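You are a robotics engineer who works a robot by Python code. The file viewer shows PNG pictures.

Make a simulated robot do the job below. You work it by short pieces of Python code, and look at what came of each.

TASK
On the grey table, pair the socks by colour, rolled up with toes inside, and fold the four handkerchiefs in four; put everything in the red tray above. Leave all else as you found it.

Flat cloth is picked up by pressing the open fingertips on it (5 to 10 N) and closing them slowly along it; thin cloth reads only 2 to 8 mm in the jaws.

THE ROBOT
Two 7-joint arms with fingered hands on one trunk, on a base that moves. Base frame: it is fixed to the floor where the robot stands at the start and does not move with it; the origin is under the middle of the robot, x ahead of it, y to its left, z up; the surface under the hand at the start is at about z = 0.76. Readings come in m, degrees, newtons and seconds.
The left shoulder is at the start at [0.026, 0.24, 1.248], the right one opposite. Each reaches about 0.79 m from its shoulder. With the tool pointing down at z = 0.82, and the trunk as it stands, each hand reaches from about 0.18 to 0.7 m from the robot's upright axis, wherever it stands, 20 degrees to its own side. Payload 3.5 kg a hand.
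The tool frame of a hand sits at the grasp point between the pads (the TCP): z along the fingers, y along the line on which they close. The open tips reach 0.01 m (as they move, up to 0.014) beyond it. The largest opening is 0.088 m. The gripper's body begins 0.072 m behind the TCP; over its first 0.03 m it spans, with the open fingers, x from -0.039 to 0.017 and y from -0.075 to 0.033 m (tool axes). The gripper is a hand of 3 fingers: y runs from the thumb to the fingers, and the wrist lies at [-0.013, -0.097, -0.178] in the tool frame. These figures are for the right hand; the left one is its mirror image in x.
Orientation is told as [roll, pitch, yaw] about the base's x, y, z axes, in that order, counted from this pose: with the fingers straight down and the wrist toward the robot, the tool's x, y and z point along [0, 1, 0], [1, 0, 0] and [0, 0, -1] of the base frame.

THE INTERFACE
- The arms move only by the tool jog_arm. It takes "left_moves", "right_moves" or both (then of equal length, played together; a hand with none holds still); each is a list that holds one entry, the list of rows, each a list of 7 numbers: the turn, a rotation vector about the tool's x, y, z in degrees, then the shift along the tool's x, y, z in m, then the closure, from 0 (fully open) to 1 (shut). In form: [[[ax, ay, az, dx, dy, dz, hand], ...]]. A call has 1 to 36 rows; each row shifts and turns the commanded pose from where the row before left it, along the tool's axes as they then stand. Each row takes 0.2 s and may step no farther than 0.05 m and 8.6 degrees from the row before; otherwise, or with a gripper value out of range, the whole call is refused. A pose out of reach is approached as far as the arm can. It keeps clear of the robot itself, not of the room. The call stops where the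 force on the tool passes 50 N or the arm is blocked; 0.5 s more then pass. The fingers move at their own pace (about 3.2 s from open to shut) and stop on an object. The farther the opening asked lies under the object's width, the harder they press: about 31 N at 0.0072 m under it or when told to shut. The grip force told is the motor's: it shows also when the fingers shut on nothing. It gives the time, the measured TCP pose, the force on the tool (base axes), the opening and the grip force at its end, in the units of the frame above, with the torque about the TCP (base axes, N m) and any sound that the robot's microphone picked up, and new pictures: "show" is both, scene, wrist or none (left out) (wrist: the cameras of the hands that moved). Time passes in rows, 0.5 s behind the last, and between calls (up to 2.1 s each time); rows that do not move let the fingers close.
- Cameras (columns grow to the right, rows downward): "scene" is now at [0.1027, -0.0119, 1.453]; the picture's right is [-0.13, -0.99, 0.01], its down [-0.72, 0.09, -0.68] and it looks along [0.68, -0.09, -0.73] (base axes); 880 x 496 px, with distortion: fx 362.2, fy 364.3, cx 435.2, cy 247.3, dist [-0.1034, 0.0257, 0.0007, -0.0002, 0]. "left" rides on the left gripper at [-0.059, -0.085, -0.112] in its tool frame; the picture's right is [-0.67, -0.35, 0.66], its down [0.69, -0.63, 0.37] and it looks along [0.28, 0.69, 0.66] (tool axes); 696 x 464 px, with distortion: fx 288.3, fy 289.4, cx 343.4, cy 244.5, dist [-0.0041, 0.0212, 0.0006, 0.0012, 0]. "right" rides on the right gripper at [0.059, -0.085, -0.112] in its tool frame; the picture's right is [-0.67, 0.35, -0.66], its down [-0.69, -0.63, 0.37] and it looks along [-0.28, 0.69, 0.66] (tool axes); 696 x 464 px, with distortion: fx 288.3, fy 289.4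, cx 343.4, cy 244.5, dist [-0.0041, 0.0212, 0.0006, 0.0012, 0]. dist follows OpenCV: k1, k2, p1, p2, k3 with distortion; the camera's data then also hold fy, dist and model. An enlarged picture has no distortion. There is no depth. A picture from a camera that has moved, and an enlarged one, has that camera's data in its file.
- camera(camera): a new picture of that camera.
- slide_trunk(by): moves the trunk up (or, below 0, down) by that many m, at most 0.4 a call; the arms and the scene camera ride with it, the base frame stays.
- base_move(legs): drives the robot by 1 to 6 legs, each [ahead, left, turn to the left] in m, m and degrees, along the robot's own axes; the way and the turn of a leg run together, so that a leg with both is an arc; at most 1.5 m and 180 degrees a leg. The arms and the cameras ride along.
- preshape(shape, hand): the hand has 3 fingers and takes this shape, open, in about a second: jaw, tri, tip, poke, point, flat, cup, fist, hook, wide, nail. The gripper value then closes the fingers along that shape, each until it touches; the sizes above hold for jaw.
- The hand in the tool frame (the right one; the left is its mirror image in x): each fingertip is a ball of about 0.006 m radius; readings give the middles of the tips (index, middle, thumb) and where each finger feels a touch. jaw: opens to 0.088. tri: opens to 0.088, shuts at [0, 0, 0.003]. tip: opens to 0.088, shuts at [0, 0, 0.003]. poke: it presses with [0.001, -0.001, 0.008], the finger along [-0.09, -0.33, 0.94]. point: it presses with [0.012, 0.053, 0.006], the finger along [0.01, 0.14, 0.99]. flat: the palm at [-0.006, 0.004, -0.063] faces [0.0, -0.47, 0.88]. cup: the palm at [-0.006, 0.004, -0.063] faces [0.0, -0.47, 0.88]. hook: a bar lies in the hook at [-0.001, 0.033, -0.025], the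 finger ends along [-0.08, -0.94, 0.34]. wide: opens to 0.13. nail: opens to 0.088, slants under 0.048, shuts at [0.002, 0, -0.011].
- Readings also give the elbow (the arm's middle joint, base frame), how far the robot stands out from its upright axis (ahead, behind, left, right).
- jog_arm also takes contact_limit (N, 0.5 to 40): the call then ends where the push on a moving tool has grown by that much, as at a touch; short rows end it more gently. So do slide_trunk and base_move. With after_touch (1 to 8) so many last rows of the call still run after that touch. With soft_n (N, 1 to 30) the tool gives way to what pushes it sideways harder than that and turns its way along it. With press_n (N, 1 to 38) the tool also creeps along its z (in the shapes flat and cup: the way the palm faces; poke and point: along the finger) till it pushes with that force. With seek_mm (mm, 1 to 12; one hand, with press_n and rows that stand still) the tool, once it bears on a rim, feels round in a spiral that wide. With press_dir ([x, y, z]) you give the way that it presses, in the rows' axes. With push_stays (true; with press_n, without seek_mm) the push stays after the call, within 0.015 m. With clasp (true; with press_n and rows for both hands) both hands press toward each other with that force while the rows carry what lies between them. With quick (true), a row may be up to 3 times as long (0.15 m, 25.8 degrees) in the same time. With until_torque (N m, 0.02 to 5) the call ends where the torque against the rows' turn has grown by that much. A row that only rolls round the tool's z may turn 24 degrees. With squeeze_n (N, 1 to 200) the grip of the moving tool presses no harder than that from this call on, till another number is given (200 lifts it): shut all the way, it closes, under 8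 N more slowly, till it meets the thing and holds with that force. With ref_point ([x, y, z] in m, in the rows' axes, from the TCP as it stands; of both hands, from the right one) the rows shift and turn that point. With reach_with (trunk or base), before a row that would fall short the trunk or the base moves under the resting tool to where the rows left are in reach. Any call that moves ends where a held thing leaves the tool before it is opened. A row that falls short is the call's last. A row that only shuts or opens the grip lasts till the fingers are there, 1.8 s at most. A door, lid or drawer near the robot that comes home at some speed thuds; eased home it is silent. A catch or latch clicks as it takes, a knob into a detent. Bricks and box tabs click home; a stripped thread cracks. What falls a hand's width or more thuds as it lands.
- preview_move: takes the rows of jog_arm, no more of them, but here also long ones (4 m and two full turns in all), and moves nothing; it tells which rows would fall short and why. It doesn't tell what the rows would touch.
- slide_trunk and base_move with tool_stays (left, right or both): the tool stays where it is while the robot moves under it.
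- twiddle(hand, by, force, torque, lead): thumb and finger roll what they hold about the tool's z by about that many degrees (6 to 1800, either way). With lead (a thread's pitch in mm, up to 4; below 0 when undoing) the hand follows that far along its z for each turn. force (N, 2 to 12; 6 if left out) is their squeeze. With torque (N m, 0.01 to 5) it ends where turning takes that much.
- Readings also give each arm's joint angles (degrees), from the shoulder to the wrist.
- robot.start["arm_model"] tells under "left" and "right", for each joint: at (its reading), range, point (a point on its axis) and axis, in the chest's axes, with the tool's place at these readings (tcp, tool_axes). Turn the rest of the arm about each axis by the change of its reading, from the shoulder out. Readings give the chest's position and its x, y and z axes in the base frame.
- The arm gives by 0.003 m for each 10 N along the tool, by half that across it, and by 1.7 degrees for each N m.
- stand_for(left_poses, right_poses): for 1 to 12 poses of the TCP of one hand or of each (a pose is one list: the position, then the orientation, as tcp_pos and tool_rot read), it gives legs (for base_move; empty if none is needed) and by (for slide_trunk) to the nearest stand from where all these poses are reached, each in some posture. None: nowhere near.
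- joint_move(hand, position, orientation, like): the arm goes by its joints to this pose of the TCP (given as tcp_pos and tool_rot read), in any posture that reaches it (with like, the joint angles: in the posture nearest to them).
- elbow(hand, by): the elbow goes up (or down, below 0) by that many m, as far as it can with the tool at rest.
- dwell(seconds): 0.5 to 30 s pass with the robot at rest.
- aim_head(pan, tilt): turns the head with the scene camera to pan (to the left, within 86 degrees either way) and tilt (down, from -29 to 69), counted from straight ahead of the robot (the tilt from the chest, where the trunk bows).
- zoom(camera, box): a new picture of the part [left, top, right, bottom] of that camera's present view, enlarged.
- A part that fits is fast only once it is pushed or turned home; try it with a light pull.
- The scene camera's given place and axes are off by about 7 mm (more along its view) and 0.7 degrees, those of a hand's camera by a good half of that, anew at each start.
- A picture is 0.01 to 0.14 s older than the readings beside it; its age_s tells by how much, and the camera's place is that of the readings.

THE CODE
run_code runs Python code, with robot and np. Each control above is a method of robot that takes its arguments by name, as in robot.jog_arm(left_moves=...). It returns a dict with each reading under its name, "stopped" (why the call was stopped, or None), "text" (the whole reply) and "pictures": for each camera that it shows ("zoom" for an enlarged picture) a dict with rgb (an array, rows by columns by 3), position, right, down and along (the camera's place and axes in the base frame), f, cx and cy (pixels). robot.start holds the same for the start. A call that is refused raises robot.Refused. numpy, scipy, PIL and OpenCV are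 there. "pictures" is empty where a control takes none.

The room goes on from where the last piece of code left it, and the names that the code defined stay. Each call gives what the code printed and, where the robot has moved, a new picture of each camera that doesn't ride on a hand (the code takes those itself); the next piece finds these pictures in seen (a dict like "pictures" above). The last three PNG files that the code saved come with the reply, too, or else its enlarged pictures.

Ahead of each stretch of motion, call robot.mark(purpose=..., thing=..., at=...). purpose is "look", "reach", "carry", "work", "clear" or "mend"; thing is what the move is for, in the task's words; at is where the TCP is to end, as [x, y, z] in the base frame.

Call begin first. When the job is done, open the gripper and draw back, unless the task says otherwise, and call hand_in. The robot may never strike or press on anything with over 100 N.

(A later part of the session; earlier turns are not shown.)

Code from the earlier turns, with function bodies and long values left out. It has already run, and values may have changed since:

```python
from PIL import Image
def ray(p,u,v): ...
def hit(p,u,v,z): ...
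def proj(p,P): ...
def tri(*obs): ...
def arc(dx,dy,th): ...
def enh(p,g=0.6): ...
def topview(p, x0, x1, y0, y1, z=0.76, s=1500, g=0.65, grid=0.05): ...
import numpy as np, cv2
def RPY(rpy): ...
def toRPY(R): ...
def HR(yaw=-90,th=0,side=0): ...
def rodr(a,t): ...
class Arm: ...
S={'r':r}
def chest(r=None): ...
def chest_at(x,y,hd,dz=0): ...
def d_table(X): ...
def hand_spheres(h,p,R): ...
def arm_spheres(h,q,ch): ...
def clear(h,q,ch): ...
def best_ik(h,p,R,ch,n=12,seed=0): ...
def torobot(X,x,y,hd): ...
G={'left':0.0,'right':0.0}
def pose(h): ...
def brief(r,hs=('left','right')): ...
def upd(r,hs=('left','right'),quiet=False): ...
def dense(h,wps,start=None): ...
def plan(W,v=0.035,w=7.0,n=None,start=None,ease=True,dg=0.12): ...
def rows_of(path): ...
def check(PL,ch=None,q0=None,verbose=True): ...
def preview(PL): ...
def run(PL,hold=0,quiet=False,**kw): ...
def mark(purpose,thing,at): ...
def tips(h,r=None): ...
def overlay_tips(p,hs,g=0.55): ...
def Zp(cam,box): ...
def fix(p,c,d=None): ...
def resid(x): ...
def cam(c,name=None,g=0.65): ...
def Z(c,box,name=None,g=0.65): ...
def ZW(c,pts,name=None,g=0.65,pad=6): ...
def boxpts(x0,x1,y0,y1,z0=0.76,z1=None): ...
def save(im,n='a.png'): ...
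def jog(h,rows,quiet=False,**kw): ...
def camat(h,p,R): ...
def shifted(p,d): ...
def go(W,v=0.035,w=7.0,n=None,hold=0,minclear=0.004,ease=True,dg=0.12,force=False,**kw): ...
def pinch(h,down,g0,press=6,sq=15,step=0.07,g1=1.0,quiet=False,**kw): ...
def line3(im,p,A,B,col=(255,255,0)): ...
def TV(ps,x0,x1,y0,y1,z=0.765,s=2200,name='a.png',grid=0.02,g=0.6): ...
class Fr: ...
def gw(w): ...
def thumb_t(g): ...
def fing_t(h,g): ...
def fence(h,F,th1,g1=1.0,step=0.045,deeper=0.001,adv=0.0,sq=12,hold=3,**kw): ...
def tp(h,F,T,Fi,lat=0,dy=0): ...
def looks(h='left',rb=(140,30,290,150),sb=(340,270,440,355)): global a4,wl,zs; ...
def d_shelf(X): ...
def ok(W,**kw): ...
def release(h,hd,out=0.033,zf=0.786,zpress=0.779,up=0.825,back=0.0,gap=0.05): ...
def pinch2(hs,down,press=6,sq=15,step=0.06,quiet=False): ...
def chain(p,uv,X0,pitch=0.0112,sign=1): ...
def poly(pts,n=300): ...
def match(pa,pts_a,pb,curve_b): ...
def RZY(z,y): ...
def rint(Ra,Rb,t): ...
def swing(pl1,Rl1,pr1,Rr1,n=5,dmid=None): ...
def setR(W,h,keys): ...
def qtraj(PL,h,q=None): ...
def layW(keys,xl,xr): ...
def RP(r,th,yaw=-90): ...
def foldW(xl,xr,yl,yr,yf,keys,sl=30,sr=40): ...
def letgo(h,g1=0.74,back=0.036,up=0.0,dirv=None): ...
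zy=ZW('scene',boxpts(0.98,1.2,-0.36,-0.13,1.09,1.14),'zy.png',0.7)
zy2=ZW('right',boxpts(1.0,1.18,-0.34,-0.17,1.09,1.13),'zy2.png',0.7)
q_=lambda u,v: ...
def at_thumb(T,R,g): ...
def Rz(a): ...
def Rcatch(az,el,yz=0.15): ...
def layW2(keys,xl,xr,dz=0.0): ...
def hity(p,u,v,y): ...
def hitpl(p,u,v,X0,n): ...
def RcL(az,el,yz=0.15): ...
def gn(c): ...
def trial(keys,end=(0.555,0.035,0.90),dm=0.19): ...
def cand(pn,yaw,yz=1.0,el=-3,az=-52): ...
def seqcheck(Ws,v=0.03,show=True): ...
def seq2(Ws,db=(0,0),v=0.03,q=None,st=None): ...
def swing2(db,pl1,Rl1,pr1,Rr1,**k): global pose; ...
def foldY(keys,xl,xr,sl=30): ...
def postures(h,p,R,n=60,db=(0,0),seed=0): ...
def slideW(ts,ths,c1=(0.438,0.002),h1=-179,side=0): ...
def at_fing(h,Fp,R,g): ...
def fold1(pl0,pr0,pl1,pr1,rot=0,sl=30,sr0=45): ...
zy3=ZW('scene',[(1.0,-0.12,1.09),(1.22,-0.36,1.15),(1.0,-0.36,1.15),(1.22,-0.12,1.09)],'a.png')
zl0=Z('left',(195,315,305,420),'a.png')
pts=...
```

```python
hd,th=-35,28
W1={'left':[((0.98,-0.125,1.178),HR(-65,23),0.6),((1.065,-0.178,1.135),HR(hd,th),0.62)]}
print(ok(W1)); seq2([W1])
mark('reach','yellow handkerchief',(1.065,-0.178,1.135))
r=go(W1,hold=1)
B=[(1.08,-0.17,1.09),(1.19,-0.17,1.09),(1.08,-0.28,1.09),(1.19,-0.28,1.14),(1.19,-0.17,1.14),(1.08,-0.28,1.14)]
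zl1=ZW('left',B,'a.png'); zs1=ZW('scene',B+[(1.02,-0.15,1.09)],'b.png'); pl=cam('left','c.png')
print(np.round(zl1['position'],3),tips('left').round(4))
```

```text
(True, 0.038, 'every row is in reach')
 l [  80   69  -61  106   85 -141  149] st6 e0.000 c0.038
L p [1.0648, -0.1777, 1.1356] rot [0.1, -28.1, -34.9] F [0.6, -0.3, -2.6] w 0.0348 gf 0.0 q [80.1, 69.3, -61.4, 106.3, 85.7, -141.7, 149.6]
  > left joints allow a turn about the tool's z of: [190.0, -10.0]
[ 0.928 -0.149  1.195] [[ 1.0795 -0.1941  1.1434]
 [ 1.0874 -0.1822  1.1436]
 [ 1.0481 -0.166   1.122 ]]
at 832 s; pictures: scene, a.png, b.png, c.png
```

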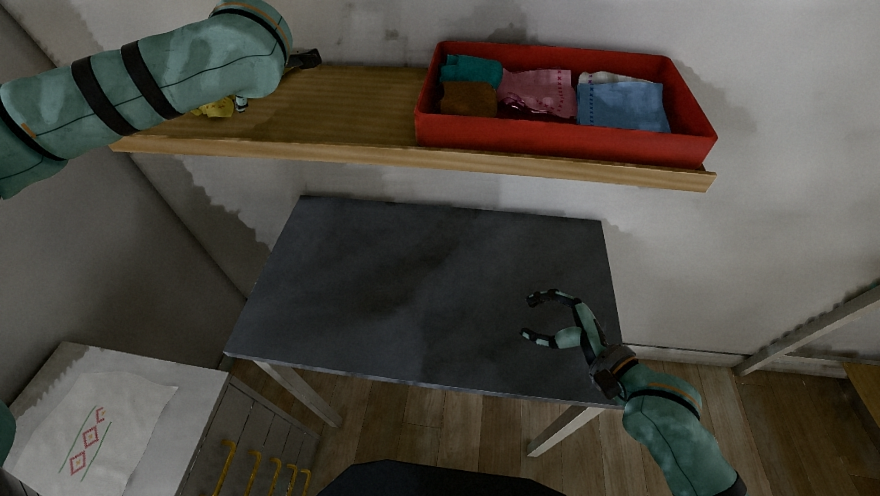

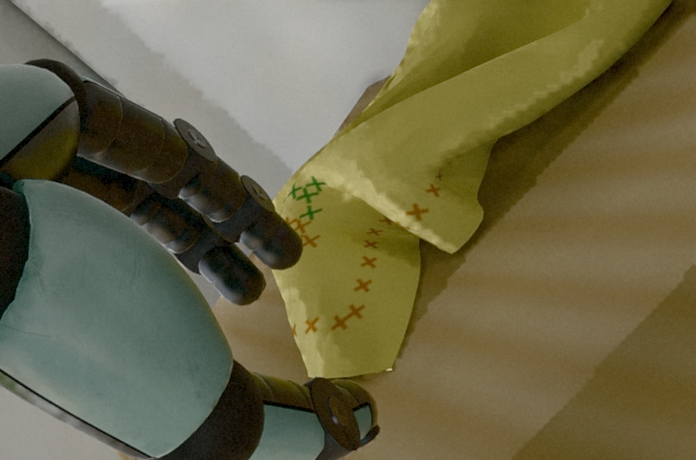

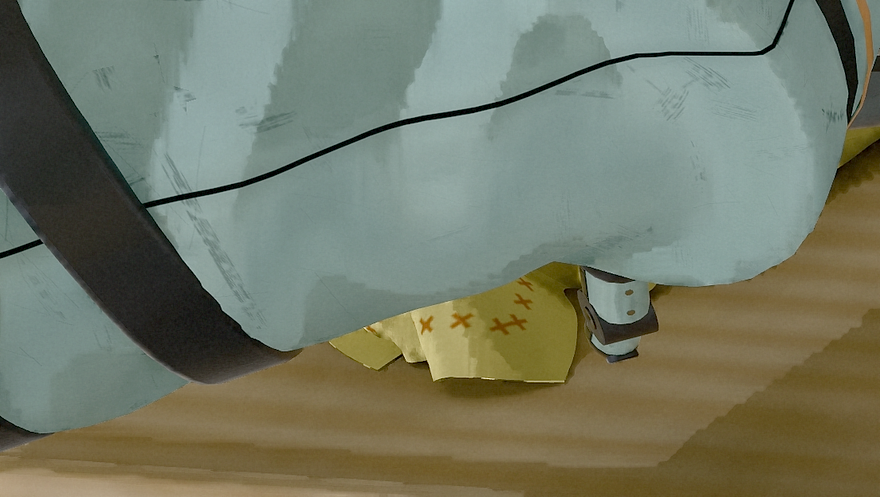

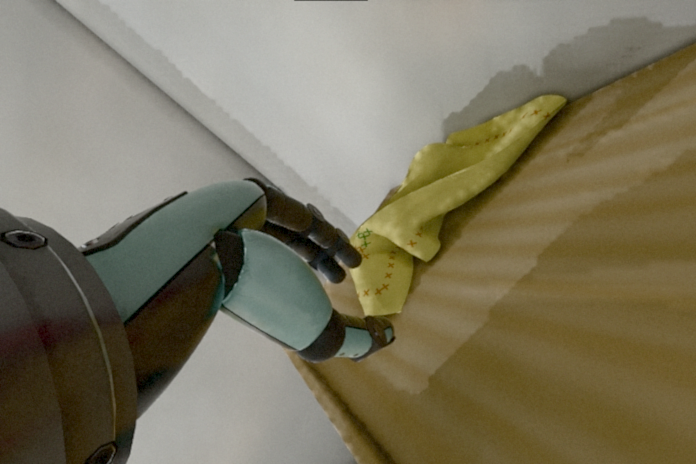

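```python
pts={'tip':((393,370),(565,382),(470,270)),'st':((348,318),(508,324),(397,262)),'fl':((309,376),(433,378),(370,372)),'s1':((311,325),(461,320),(359,293)),'s_1':((363,286),(523,301),(396,227)),'s_2':((369,262),(527,285),(388,209))}
for k,(a,b,c) in pts.items():
    X,e=tri((zl1,*a),(zs1,*b),(zl0,*c)); X2,e2=tri((zl1,*a),(zl0,*c)); print(k,X.round(4),e,X2.round(4),e2)
print('s_far',tri((zl1,416,211),(zl0,423,123)))
# side edge: match curve between zl1 and zl0
e1=np.array([(393,370),(403,345),(412,320),(417,295),(420,270),(421,250),(420,238)],float)
e0=np.array([(470,270),(466,250),(458,228),(448,208),(436,194),(420,185)],float)
t=np.linspace(0,len(e0)-1,200); E0=np.c_[np.interp(t,range(len(e0)),e0[:,0]),np.interp(t,range(len(e0)),e0[:,1])]
for a in e1:
    res=[tri((zl1,*a),(zl0,*b)) for b in E0]; i=np.argmin([sum(x[1]) for x in res]); print(a,E0[i].round(),res[i][0].round(4),res[i][1])
zl1b=ZW('left',[(1.09,-0.18,1.085),(1.15,-0.18,1.085),(1.09,-0.25,1.085),(1.15,-0.25,1.125)],'a.png')
```

```text
tip [ 1.097  -0.1924  1.0879] [0.0004, 0.0043, 0.0045] [ 1.0887 -0.19    1.0926] [0.0002, 0.0002]
st [ 1.1131 -0.2004  1.1004] [0.0003, 0.0041, 0.0043] [ 1.1045 -0.1976  1.1043] [0.0005, 0.0005]
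fl [ 1.1305 -0.1814  1.0927] [0.0006, 0.0041, 0.0044] [ 1.1217 -0.1795  1.0965] [0.0003, 0.0003]
s1 [ 1.1211 -0.1931  1.1057] [0.0005, 0.0042, 0.0046] [ 1.1119 -0.1905  1.1098] [0.0005, 0.0005]
s_1 [ 1.114  -0.2119  1.1014] [0.0003, 0.0042, 0.0045] [ 1.1048 -0.2085  1.1056] [0.0005, 0.0005]
s_2 [ 1.1179 -0.2208  1.1018] [0.0004, 0.004, 0.0043] [ 1.1087 -0.2171  1.1062] [0.0005, 0.0005]
s_far (array([ 1.0904, -0.2317,  1.1109]), [0.0007, 0.0007])
[393. 370.] [469. 267.] [ 1.0876 -0.1897  1.0935] [0.0, 0.0]
[403. 345.] [465. 247.] [ 1.0902 -0.1979  1.0931] [0.0, 0.0]
[412. 320.] [459. 230.] [ 1.0943 -0.2067  1.0922] [0.0, 0.0]
[417. 295.] [450. 212.] [ 1.0978 -0.2151  1.0929] [0.0, 0.0]
[420. 270.] [438. 196.] [ 1.103  -0.2241  1.0933] [0.0, 0.0]
[421. 250.] [425. 188.] [ 1.11   -0.2326  1.0926] [0.0, 0.0]
[420. 238.] [420. 185.] [ 1.1145 -0.2376  1.092 ] [0.0007, 0.0007]
at 832 s; pictures: a.png
```

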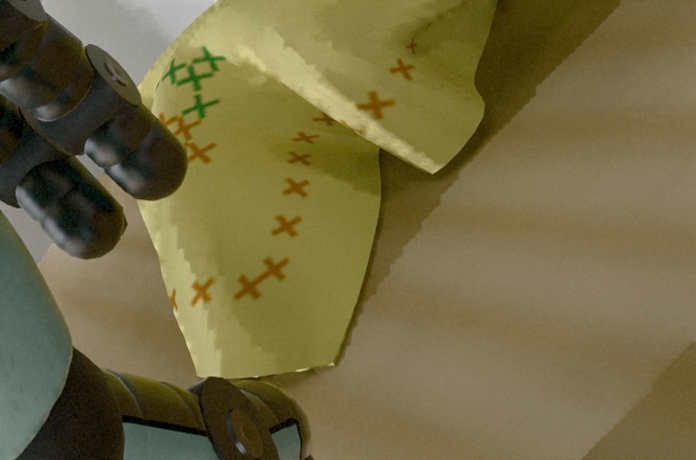

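```python
def curve(pa,ea,pb,eb):
    eb=np.array(eb,float); t=np.linspace(0,len(eb)-1,300); E=np.c_[np.interp(t,range(len(eb)),eb[:,0]),np.interp(t,range(len(eb)),eb[:,1])]
    for a in ea:
        res=[tri((pa,*a),(pb,*b)) for b in E]; i=np.argmin([sum(x[1]) for x in res]); print(a,E[i].round(),res[i][0].round(4),res[i][1])
curve(zl1b,[(334,366),(300,370),(270,374),(240,378),(215,378),(197,377)],zl0,[(470,270),(458,290),(440,308),(415,328),(392,350),(370,372)])
print('sil')
curve(zl1b,[(197,377),(185,340),(172,300),(160,260)],zl0,[(370,372),(340,345),(300,305),(270,272),(250,240)])
im=Image.fromarray(enh(zl0,0.65)).crop((280,160,520,400)).resize((960,960),Image.BICUBIC); im.save('a.png')
zs2=ZW('scene',[(1.09,-0.17,1.085),(1.19,-0.17,1.085),(1.09,-0.21,1.11),(1.19,-0.21,1.11)],'b.png',pad=2)
```

```text
(334, 366) [466. 277.] [ 1.0915 -0.1904  1.0913] [0.0, 0.0]
(300, 370) [442. 306.] [ 1.1013 -0.1883  1.0906] [0.0, 0.0]
(270, 374) [424. 321.] [ 1.1051 -0.1851  1.0932] [0.0, 0.0]
(240, 378) [404. 338.] [ 1.1096 -0.182   1.0955] [0.0, 0.0]
(215, 378) [384. 358.] [ 1.1167 -0.1803  1.0961] [0.0, 0.0]
(197, 377) [371. 371.] [ 1.1208 -0.179   1.0969] [0.0003, 0.0003]
sil
(197, 377) [368. 371.] [ 1.121  -0.179   1.0972] [0.0, 0.0]
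(185, 340) [348. 352.] [ 1.1236 -0.1837  1.1023] [0.0, 0.0]
(172, 300) [326. 331.] [ 1.1259 -0.1888  1.1081] [0.0, 0.0]
(160, 260) [305. 310.] [ 1.1283 -0.1941  1.1139] [0.0, 0.0]
at 832 s; pictures: a.png, b.png
```

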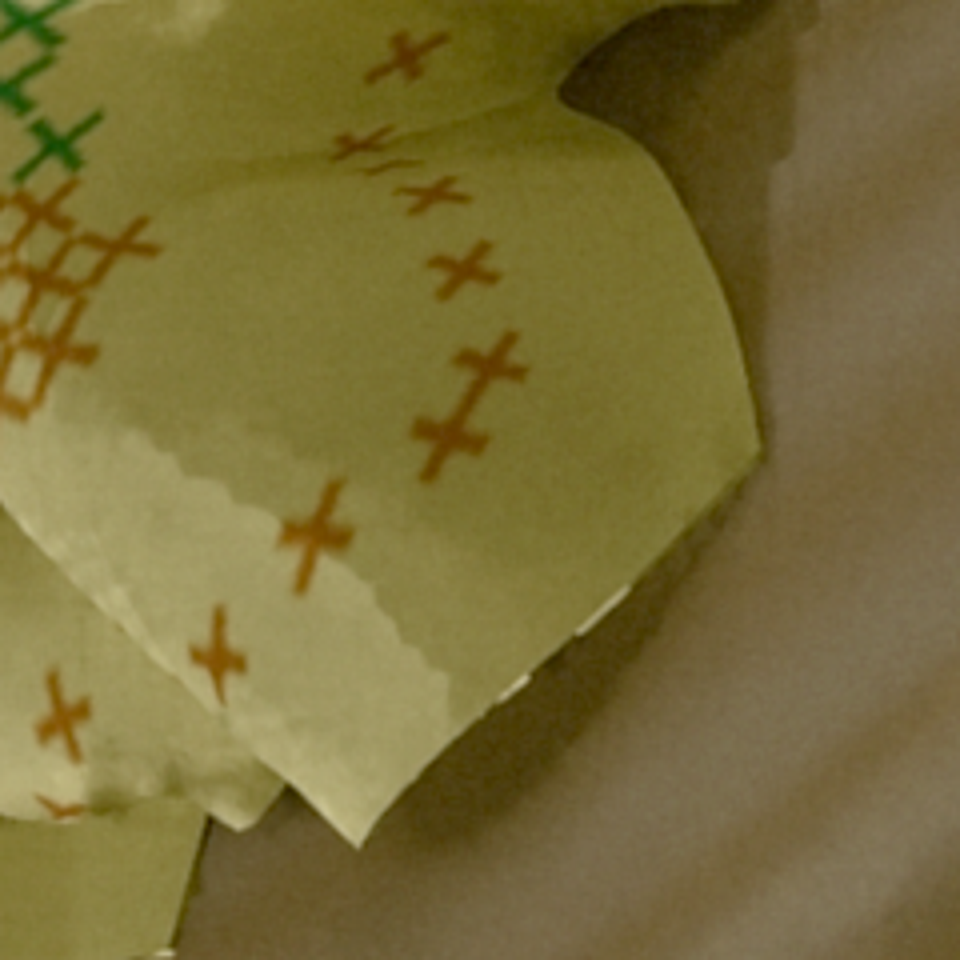

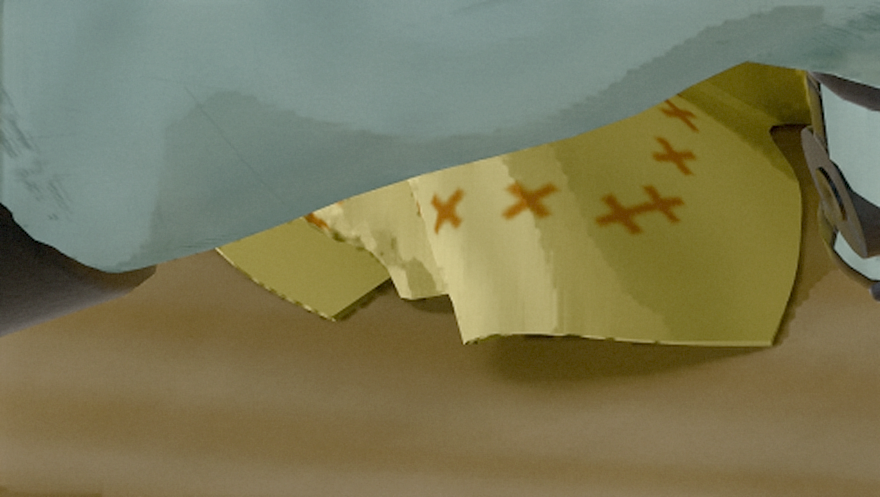

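```python
F=Fr((1.126,-0.203,0),-28)
W1={'left':[tp('left',F,(-0.046,1.130),(-0.004,1.148)),tp('left',F,(-0.022,1.128),(0.021,1.140)),tp('left',F,(-0.019,1.113),(0.021,1.119))]}
W2={'left':[tp('left',F,(-0.0065,1.108),(0.006,1.110))]}
print(ok(W1)); seq2([W1,W2])
mark('reach','yellow handkerchief',W1['left'][-1][0])
r=go(W1,v=0.018,w=5,hold=1)
B=[(1.08,-0.17,1.09),(1.17,-0.17,1.09),(1.08,-0.25,1.09),(1.17,-0.25,1.14),(1.17,-0.17,1.14),(1.08,-0.25,1.14)]
zl2=ZW('left',B,'a.png'); zs2=ZW('scene',B+[(1.19,-0.15,1.09)],'b.png')
print(tips('left').round(4))
```

```text
(True, 0.038, 'every row is in reach')
 l [  79   69  -55   84   89 -126  129] st11 e0.000 c0.038
 l [  77   69  -58   91   80 -128  136] st3 e0.000 c0.037
L p [1.1261, -0.2035, 1.1185] rot [-0.2, -9.2, -28.0] F [0.7, -1.4, -2.2] w 0.0282 gf 0.1 q [78.7, 68.9, -54.6, 84.2, 89.4, -126.4, 129.4]
  > left joints allow a turn about the tool's z of: [140.0, -30.0]
[[ 1.1409 -0.2176  1.1174]
 [ 1.1486 -0.2048  1.1186]
 [ 1.1085 -0.1938  1.1138]]
at 835 s; pictures: scene, a.png, b.png
```

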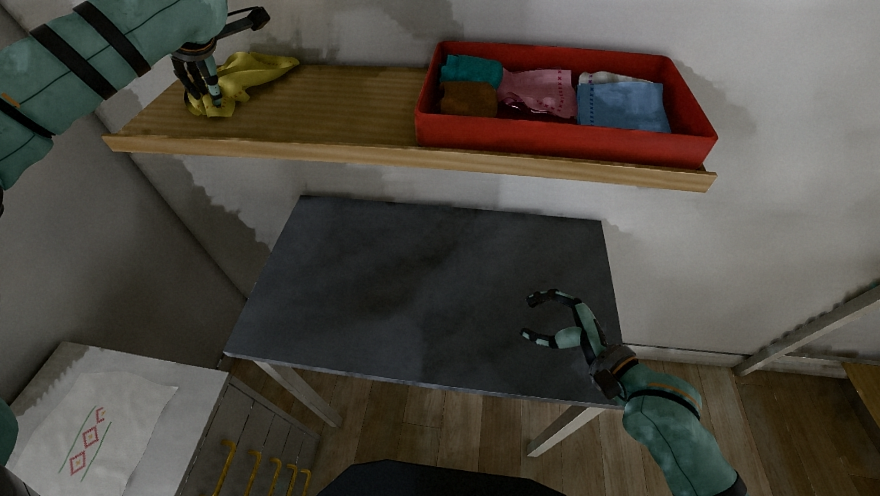

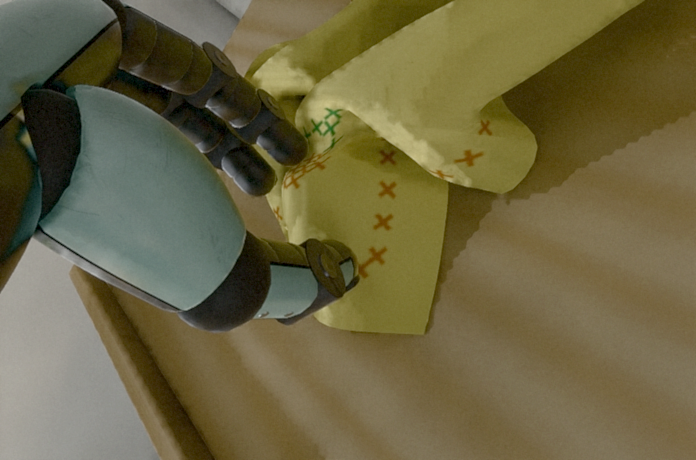

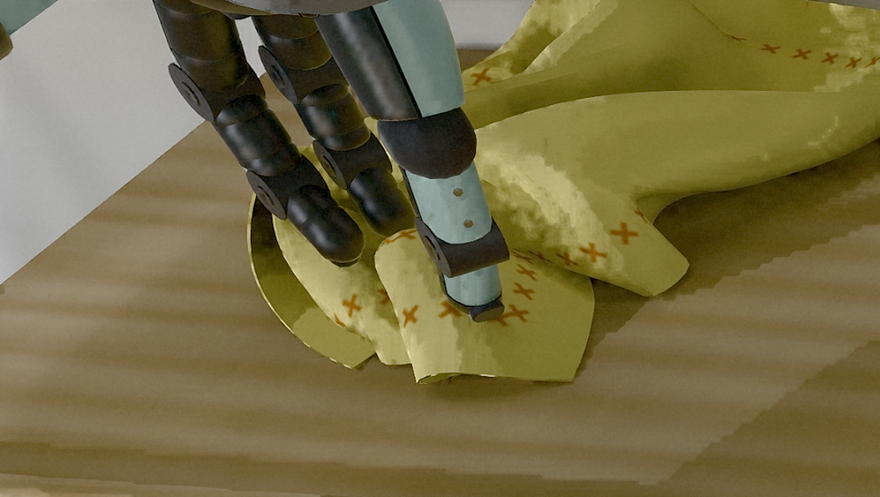

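```python
W2={'left':[tp('left',F,(-0.019,1.105),(0.019,1.109)),tp('left',F,(-0.013,1.102),(0.012,1.1055)),tp('left',F,(-0.007,1.1015),(0.0054,1.1035))]}
print(ok(W2),[round(w[2],2) for w in W2['left']])
mark('reach','yellow handkerchief',W2['left'][-1][0])
r=go(W2,v=0.008,w=5,dg=0.06,ease=False,hold=2,squeeze_n=15)
zl2=ZW('left',B,'a.png'); zs2=ZW('scene',B+[(1.19,-0.15,1.09)],'b.png')
print(tips('left').round(4))
```

```text
(True, 0.03, 'every row is in reach') [0.7, 0.85, 1.0]
L p [1.1249, -0.2019, 1.1051] rot [0.1, -20.4, -28.1] F [0.3, -1.4, -0.8] w 0.0047 gf 14.8 q [76.1, 68.9, -58.2, 91.6, 79.8, -128.2, 136.8]
  > left joints allow a turn about the tool's z of: [160.0, -20.0]
[[ 1.1276 -0.2082  1.1055]
 [ 1.1326 -0.1956  1.1056]
 [ 1.1259 -0.2014  1.1061]]
at 837 s; pictures: scene, a.png, b.png
```

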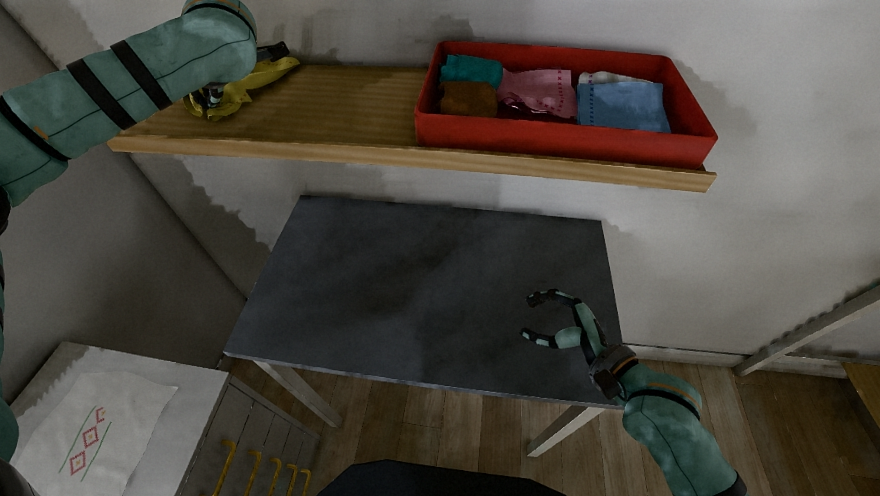

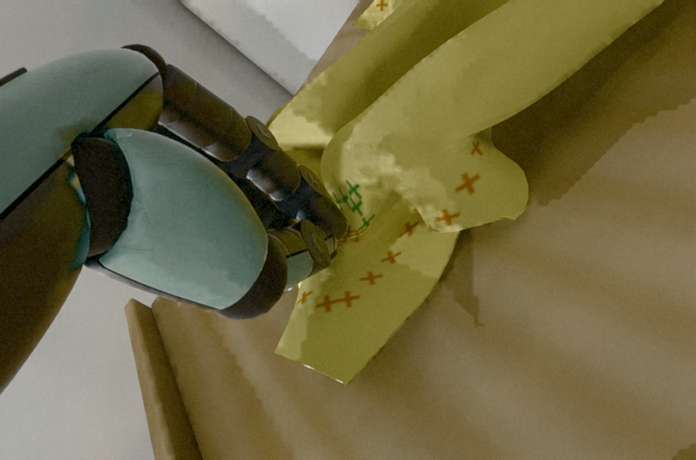

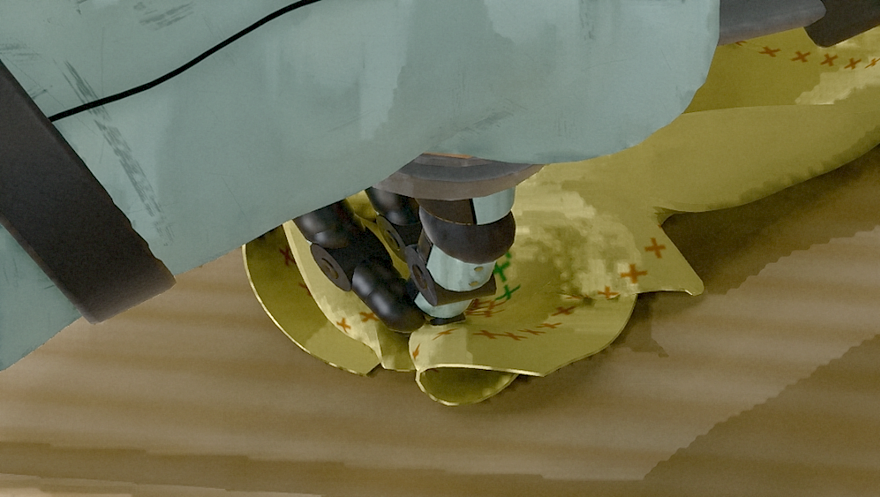

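```python
print('\n'.join(l for l in r['text'].split('\n') if l.startswith('left') or 'touch' in l))
B2=[(1.085,-0.17,1.095),(1.15,-0.17,1.095),(1.085,-0.225,1.095),(1.15,-0.225,1.125),(1.085,-0.17,1.13)]
zl3=ZW('left',B2,'a.png',pad=2); zs3=ZW('scene',B2,'b.png',pad=2)
for k,(a,b) in {'tip':((346,384),(542,375)),'fl':((275,351),(419,369)),'st':((336,302),(500,336)),'s_1':((371,278),(543,328)),'s_far':((467,183),(655,247))}.items():
    print(k,tri((zl2,*a),(zs2,*b)))
```

```text
left_tcp_pos: [1.1249, -0.2019, 1.1051]
left_tool_rot: [0.1, -20.4, -28.1]
left_contact_force: [0.3, -1.4, -0.8]
left_mean force: [-0.21, -1.38, -1.0]
left_torque: [0.1, -0.18, 0.33]
left_gripper_width: 0.0047
left_grip_force: 14.8
left_shape: jaw
left_fingertips: [[-0.0043, 0.0052, 0.0015], [0.0092, 0.0037, 0.0009], [0.0009, 0.0009, -0.0007]]
left_joint angles: [76.1, 68.9, -58.2, 91.6, 79.8, -128.2, 136.8]
left_elbow: [1.152, 0.123, 1.21]
left joints allow a turn about the tool's z of: [160.0, -20.0]
tip (array([ 1.0944, -0.1753,  1.0978]), [0.0012, 0.0012])
fl (array([ 1.1218, -0.1685,  1.1018]), [0.0008, 0.0008])
st (array([ 1.1135, -0.1896,  1.0989]), [0.0009, 0.0009])
s_1 (array([ 1.1097, -0.2005,  1.0955]), [0.0006, 0.0006])
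s_far (array([ 1.0913, -0.2323,  1.1007]), [0.0017, 0.0017])
at 837 s; pictures: a.png, b.png
```

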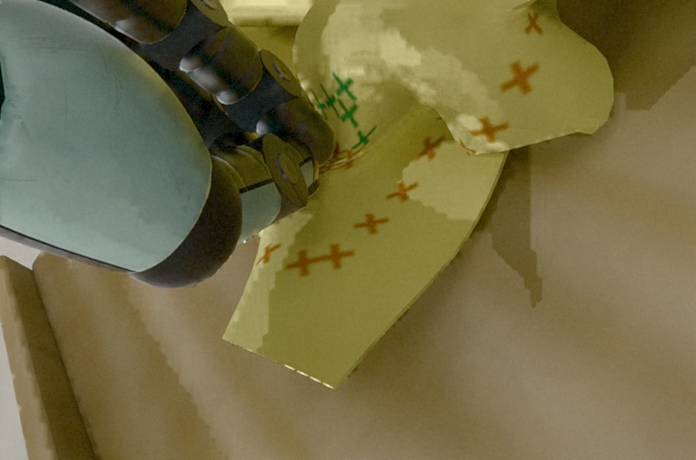

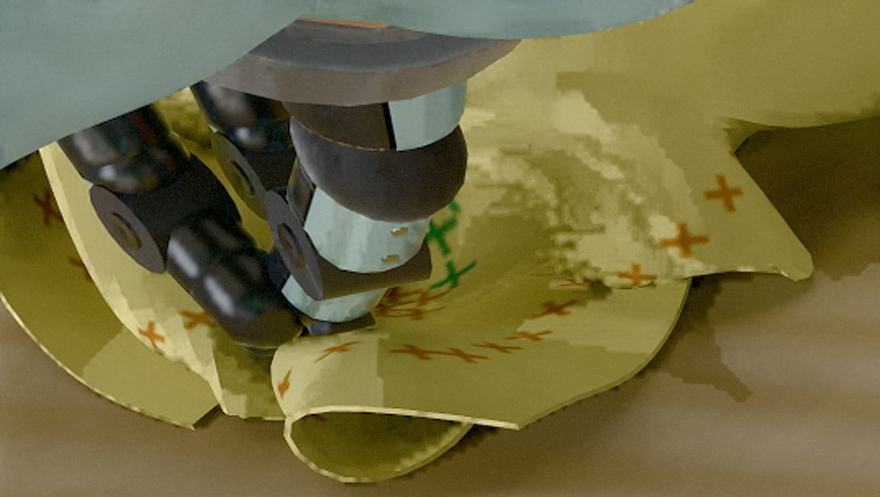

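```python
F2=Fr((1.112,-0.193,0),-58)
p0,R0_=pose('left')
W1={'left':[(p0+[0,0,0.012],R0_,0.93),(p0+[-0.008,0.007,0.022],HR(-42,16),0.75),tp('left',F2,(-0.038,1.112),(0.012,1.122))]}
print(ok(W1),[round(w[2],2) for w in W1['left']]); seq2([W1])
mark('mend','yellow handkerchief',W1['left'][-1][0])
r=go(W1,v=0.012,w=6,hold=1)
B=[(1.075,-0.155,1.09),(1.15,-0.155,1.09),(1.075,-0.23,1.09),(1.15,-0.23,1.13),(1.15,-0.155,1.13),(1.075,-0.23,1.13)]
zl4=ZW('left',B,'a.png',pad=2); zs4=ZW('scene',B,'b.png',pad=2)
print(tips('left').round(4))
```

```text
(True, 0.031, 'every row is in reach') [0.93, 0.75, 0.56]
 l [ 69  82 -48 102  81 -97  98] st7 e0.000 c0.031
L p [1.1048, -0.1816, 1.119] rot [0.1, -11.9, -58.2] F [-0.2, -1.9, -1.0] w 0.0351 gf 0.0 q [68.6, 81.8, -47.7, 102.2, 80.7, -97.1, 98.3]
  > left joints allow a turn about the tool's z of: [140.0, -50.0]
[[ 1.1137 -0.2059  1.1196]
 [ 1.1255 -0.1978  1.1201]
 [ 1.0926 -0.1619  1.1104]]
at 839 s; pictures: scene, a.png, b.png
```

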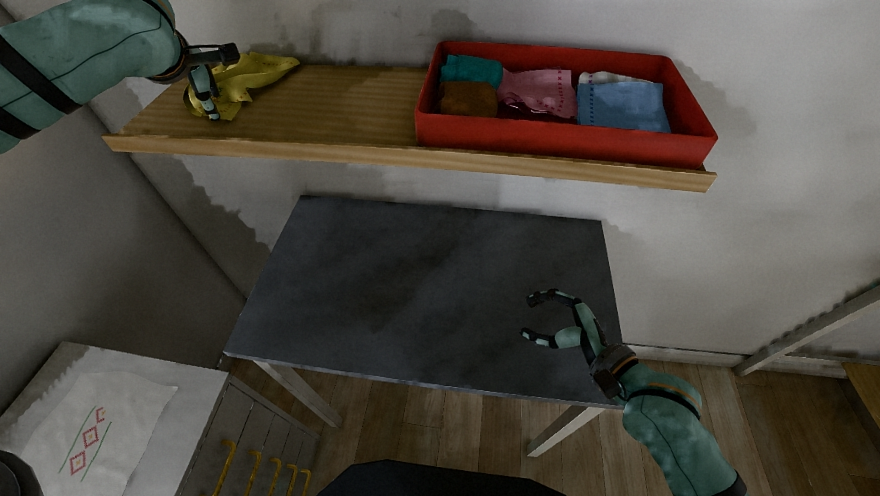

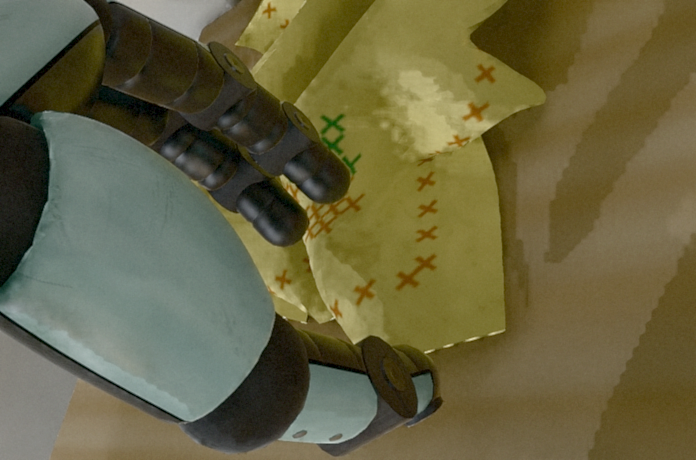

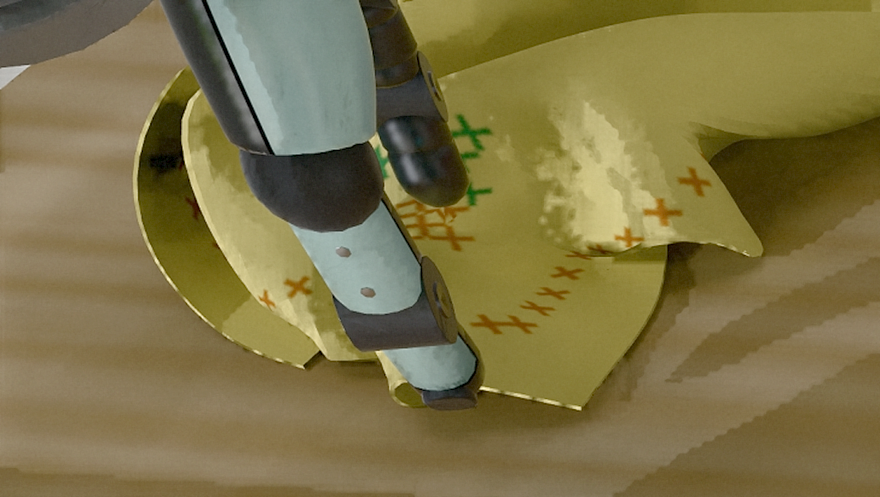

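```python
for k,(a,b) in {'tip':((505,331),(582,408)),'st':((416,271),(503,325)),'s_1':((427,234),(536,308)),'s_2':((428,209),(552,293)),'s_3':((427,181),(566,273)),'fw':((352,203),(457,238)),'s_far':((485,74),(694,181))}.items():
    print(k,tri((zl4,*a),(zs4,*b)))
print('thumb',proj(zl4,tips('left')).round(),proj(zs4,tips('left')).round())
print(hit(zl4,364,291,1.102),hit(zl4,430,350,1.097))
```

```text
tip (array([ 1.0903, -0.178 ,  1.0888]), [0.0027, 0.0027])
st (array([ 1.1111, -0.1932,  1.0948]), [0.0029, 0.0029])
s_1 (array([ 1.1111, -0.2037,  1.0925]), [0.0031, 0.0031])
s_2 (array([ 1.1128, -0.2117,  1.0911]), [0.0032, 0.0032])
s_3 (array([ 1.1152, -0.221 ,  1.0901]), [0.0034, 0.0034])
fw (array([ 1.1329, -0.2167,  1.0979]), [0.0023, 0.0023])
s_far (array([ 1.0833, -0.2273,  1.1088]), [0.0033, 0.0033])
thumb [[330. 182.]
 [287. 224.]
 [408. 381.]] [[477. 167.]
 [393. 183.]
 [484. 348.]]
[ 1.116  -0.1872  1.102 ] [ 1.0995 -0.1733  1.097 ]
at 839 s; pictures: none, as the robot has not moved
```

```python
W1={'left':[tp('left',F2,(-0.041,1.1005),(0.0125,1.103),lat=0.002)]}
print(ok(W1),W1['left'][0][0].round(4),round(W1['left'][0][2],2))
mark('reach','yellow handkerchief',W1['left'][-1][0])
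r=go(W1,v=0.006,w=5,hold=1)
zl4=ZW('left',B,'a.png',pad=2); zs4=ZW('scene',B,'b.png',pad=2)
print(tips('left').round(4))
```

```text
(True, 0.033, 'every row is in reach') [ 1.1062 -0.1799  1.1045] 0.53
L p [1.1067, -0.1804, 1.1055] rot [-0.2, -3.1, -57.6] F [-0.5, -2.6, -1.9] w 0.0385 gf 0.0 q [70.1, 79.7, -48.2, 95.4, 89.8, -99.6, 94.3]
  > left joints allow a turn about the tool's z of: [120.0, -60.0]
[[ 1.1165 -0.2047  1.1027]
 [ 1.1276 -0.1978  1.1033]
 [ 1.0919 -0.1581  1.1007]]
at 840 s; pictures: scene, a.png, b.png
```

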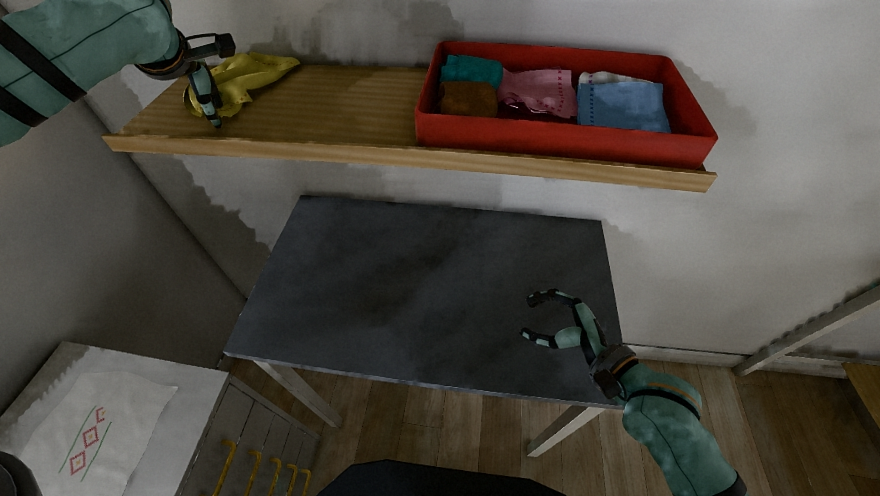

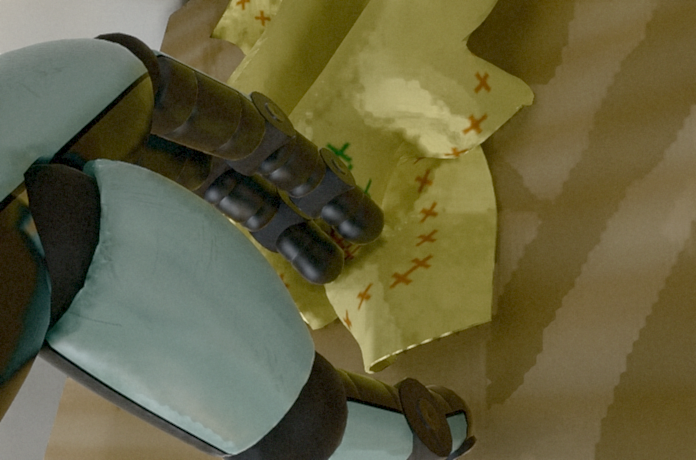

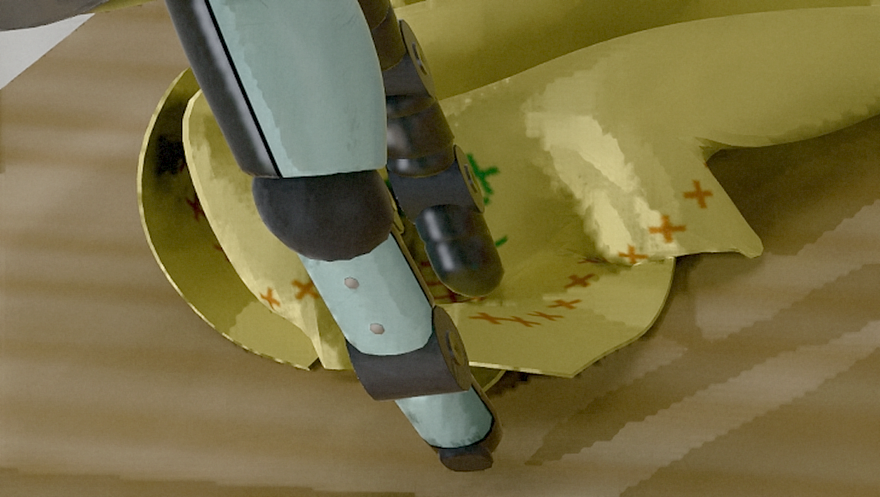

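```python
for k,(a,b) in {'tip':((492,321),(572,376)),'st':((411,271),(503,320)),'s_1':((427,238),(546,315)),'s_2':((429,213),(564,304)),'s_far':((483,83),(698,194))}.items():
    print(k,tri((zl4,*a),(zs4,*b)))
print('tips',proj(zl4,tips('left')).round(),proj(zs4,tips('left')).round())
# correct the scene ray by the fingertip offset
curve(zl4,[(492,321),(460,329),(430,339),(400,350)],zs4,[(572,376),(520,370),(470,362),(420,356)])
zl5=Z('left',(330,255,430,355),'a.png')
zs5=ZW('scene',[(1.08,-0.165,1.09),(1.125,-0.165,1.09),(1.08,-0.2,1.11),(1.125,-0.2,1.11)],'b.png',pad=2)
```

```text
tip (array([ 1.0882, -0.1774,  1.0958]), [0.0029, 0.0029])
st (array([ 1.1094, -0.1922,  1.0966]), [0.0031, 0.0031])
s_1 (array([ 1.1081, -0.2017,  1.0926]), [0.003, 0.003])
s_2 (array([ 1.1095, -0.2094,  1.0905]), [0.0032, 0.0032])
s_far (array([ 1.0832, -0.2265,  1.1065]), [0.0033, 0.0033])
tips [[363. 225.]
 [325. 260.]
 [447. 423.]] [[505. 256.]
 [431. 269.]
 [504. 409.]]
(492, 321) [572. 376.] [ 1.0882 -0.1774  1.0958] [0.0029, 0.0029]
(460, 329) [568. 376.] [ 1.0932 -0.1781  1.0952] [0.0, 0.0]
(430, 339) [527. 371.] [ 1.0996 -0.1763  1.0968] [0.0, 0.0]
(400, 350) [484. 364.] [ 1.1056 -0.174   1.0991] [0.0, 0.0]
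at 840 s; pictures: a.png, b.png
```

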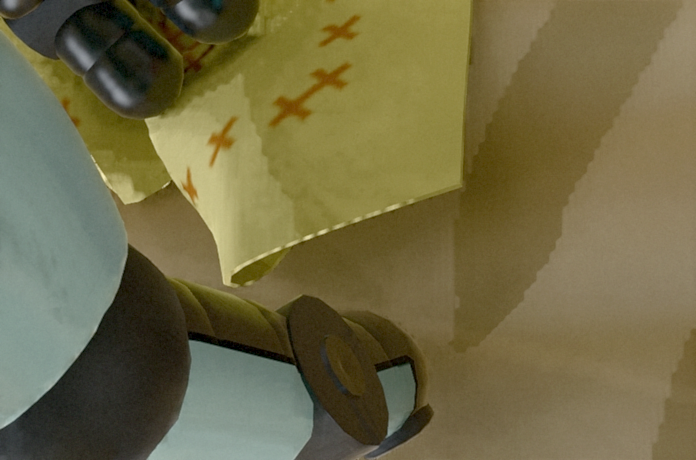

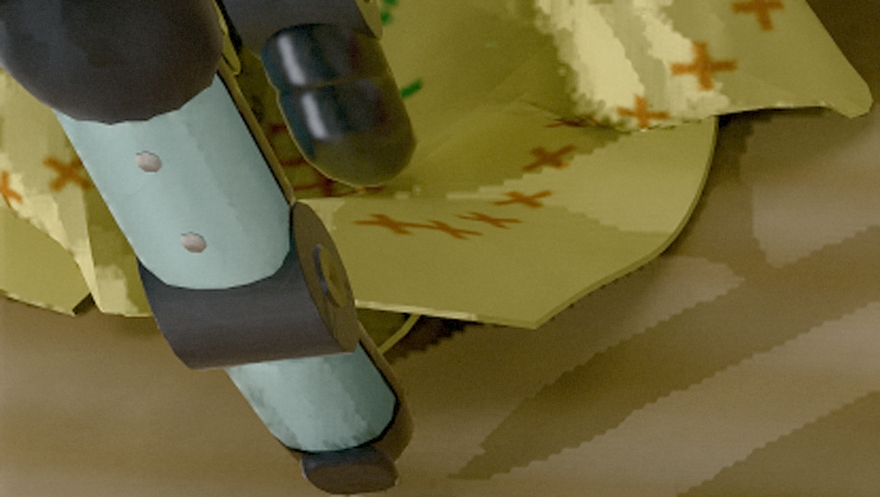

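```python
ds=np.array([36,-12]); dl=np.array([4,3])
for k,(a,b) in {'tip':((492,321),(572,376)),'st':((411,271),(503,320)),'s_1':((427,238),(546,315)),'s_2':((429,213),(564,304)),'side':((496,200),(668,295))}.items():
    print(k,tri((zl4,*(a+dl)),(zs4,*(b+ds))))
curve(zl4,[np.array(a)+dl for a in [(492,321),(460,329),(430,339),(400,350)]],zs4,np.array([(572,376),(520,370),(470,362),(420,356)])+ds)
```

```text
tip (array([ 1.0823, -0.1765,  1.0993]), [0.0001, 0.0001])
st (array([ 1.1013, -0.1894,  1.1016]), [0.0005, 0.0005])
s_1 (array([ 1.1002, -0.1988,  1.0974]), [0.0002, 0.0002])
s_2 (array([ 1.1015, -0.2063,  1.0954]), [0.0002, 0.0002])
side (array([ 1.0787, -0.2028,  1.1003]), [0.002, 0.002])
[496 324] [608. 364.] [ 1.0823 -0.1765  1.0993] [0.0001, 0.0001]
[464 332] [570. 360.] [ 1.0888 -0.1755  1.1003] [0.0, 0.0]
[434 342] [531. 354.] [ 1.0946 -0.1736  1.1021] [0.0, 0.0]
[404 353] [489. 348.] [ 1.1004 -0.1715  1.1042] [0.0, 0.0]
at 840 s; pictures: none, as the robot has not moved
```

```python
W1={'left':[tp('left',F2,(-0.033,1.0974),(0.0120,1.1025),lat=0.001),tp('left',F2,(-0.0185,1.0974),(0.0105,1.1030),lat=0.0)]}
print(ok(W1),[round(w[2],2) for w in W1['left']])
mark('reach','yellow handkerchief',W1['left'][-1][0])
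r=go(W1,v=0.005,w=4,dg=0.05,ease=False,hold=1)
zl4=ZW('left',B,'a.png',pad=2); zs4=ZW('scene',B,'b.png',pad=2)
print(tips('left').round(4))
```

```text
(True, 0.025, 'every row is in reach') [0.62, 0.8]
L p [1.1099, -0.1889, 1.1025] rot [-0.1, -12.1, -58.2] F [0.6, -1.6, -2.3] w 0.0116 gf 2.9 q [66.6, 80.8, -47.9, 100.7, 77.6, -94.0, 97.2]
  > left joints allow a turn about the tool's z of: [140.0, -50.0]
[[ 1.1101 -0.1974  1.1023]
 [ 1.1232 -0.1928  1.1025]
 [ 1.106  -0.1844  1.1007]]
at 842 s; pictures: scene, a.png, b.png
```

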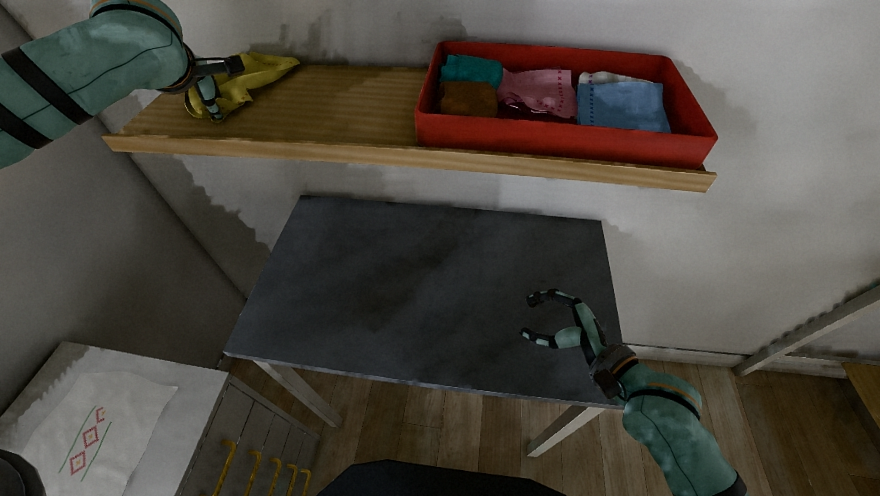

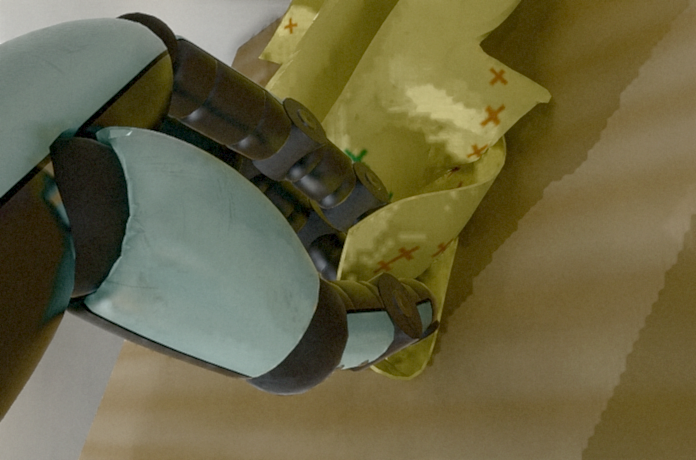

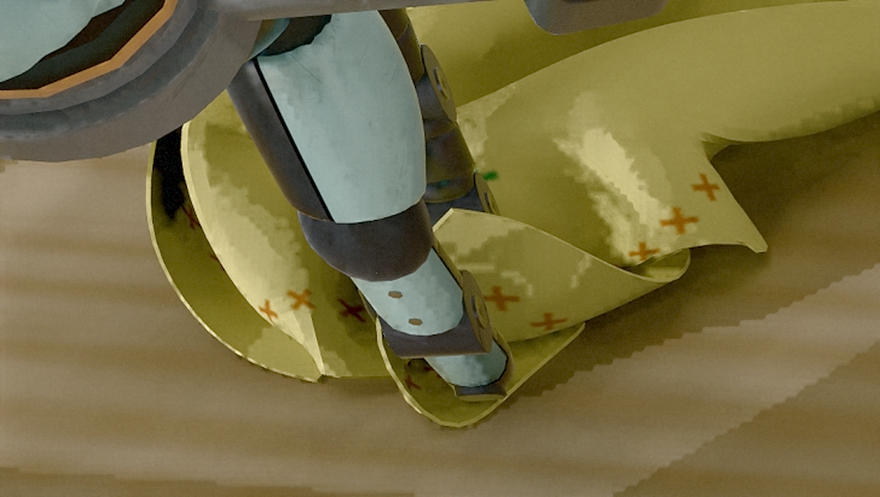

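```python
print('\n'.join(l for l in r['text'].split('\n') if l.startswith('left') or 'touch' in l)); print(G)
p,R=pose('left')
for k,(a,b) in {'tip':((349,230),(450,209)),'st1':((407,253),(499,297)),'s_1':((440,250),(548,322))}.items():
    X,e=tri((zl4,*(a+dl)),(zs4,*(b+ds))); print(k,X.round(4),e,'tool',((X-p)@R).round(4))
zl5=Z('left',(300,215,410,315),'a.png')
zs5=ZW('scene',[(1.08,-0.165,1.09),(1.125,-0.165,1.09),(1.08,-0.2,1.135),(1.125,-0.2,1.135)],'b.png',pad=2)
```

```text
left_tcp_pos: [1.1099, -0.1889, 1.1025]
left_tool_rot: [-0.1, -12.1, -58.2]
left_contact_force: [0.6, -1.6, -2.3]
left_torque: [-0.14, -0.15, 0.11]
left_gripper_width: 0.0116
left_grip_force: 2.9
left_shape: jaw
left_fingertips: [[-0.0043, 0.0071, 0.0017], [0.0093, 0.0101, 0.0022], [-0.001, -0.0061, 0.0005]]
left_joint angles: [66.6, 80.8, -47.9, 100.7, 77.6, -94.0, 97.2]
left_elbow: [1.192, 0.179, 1.216]
left joints allow a turn about the tool's z of: [140.0, -50.0]
{'left': 0.8041868843606885, 'right': 0.58}
tip [ 1.0977 -0.1864  1.1247] [0.0005, 0.0005] tool [-0.0091 -0.0037 -0.0235]
st1 [ 1.1015 -0.1917  1.1049] [0.0006, 0.0006] tool [-0.0086 -0.0016 -0.0027]
s_1 [ 1.0969 -0.1943  1.0989] [0.0, 0.0] tool [-0.0139 -0.003   0.003 ]
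at 842 s; pictures: a.png, b.png
```

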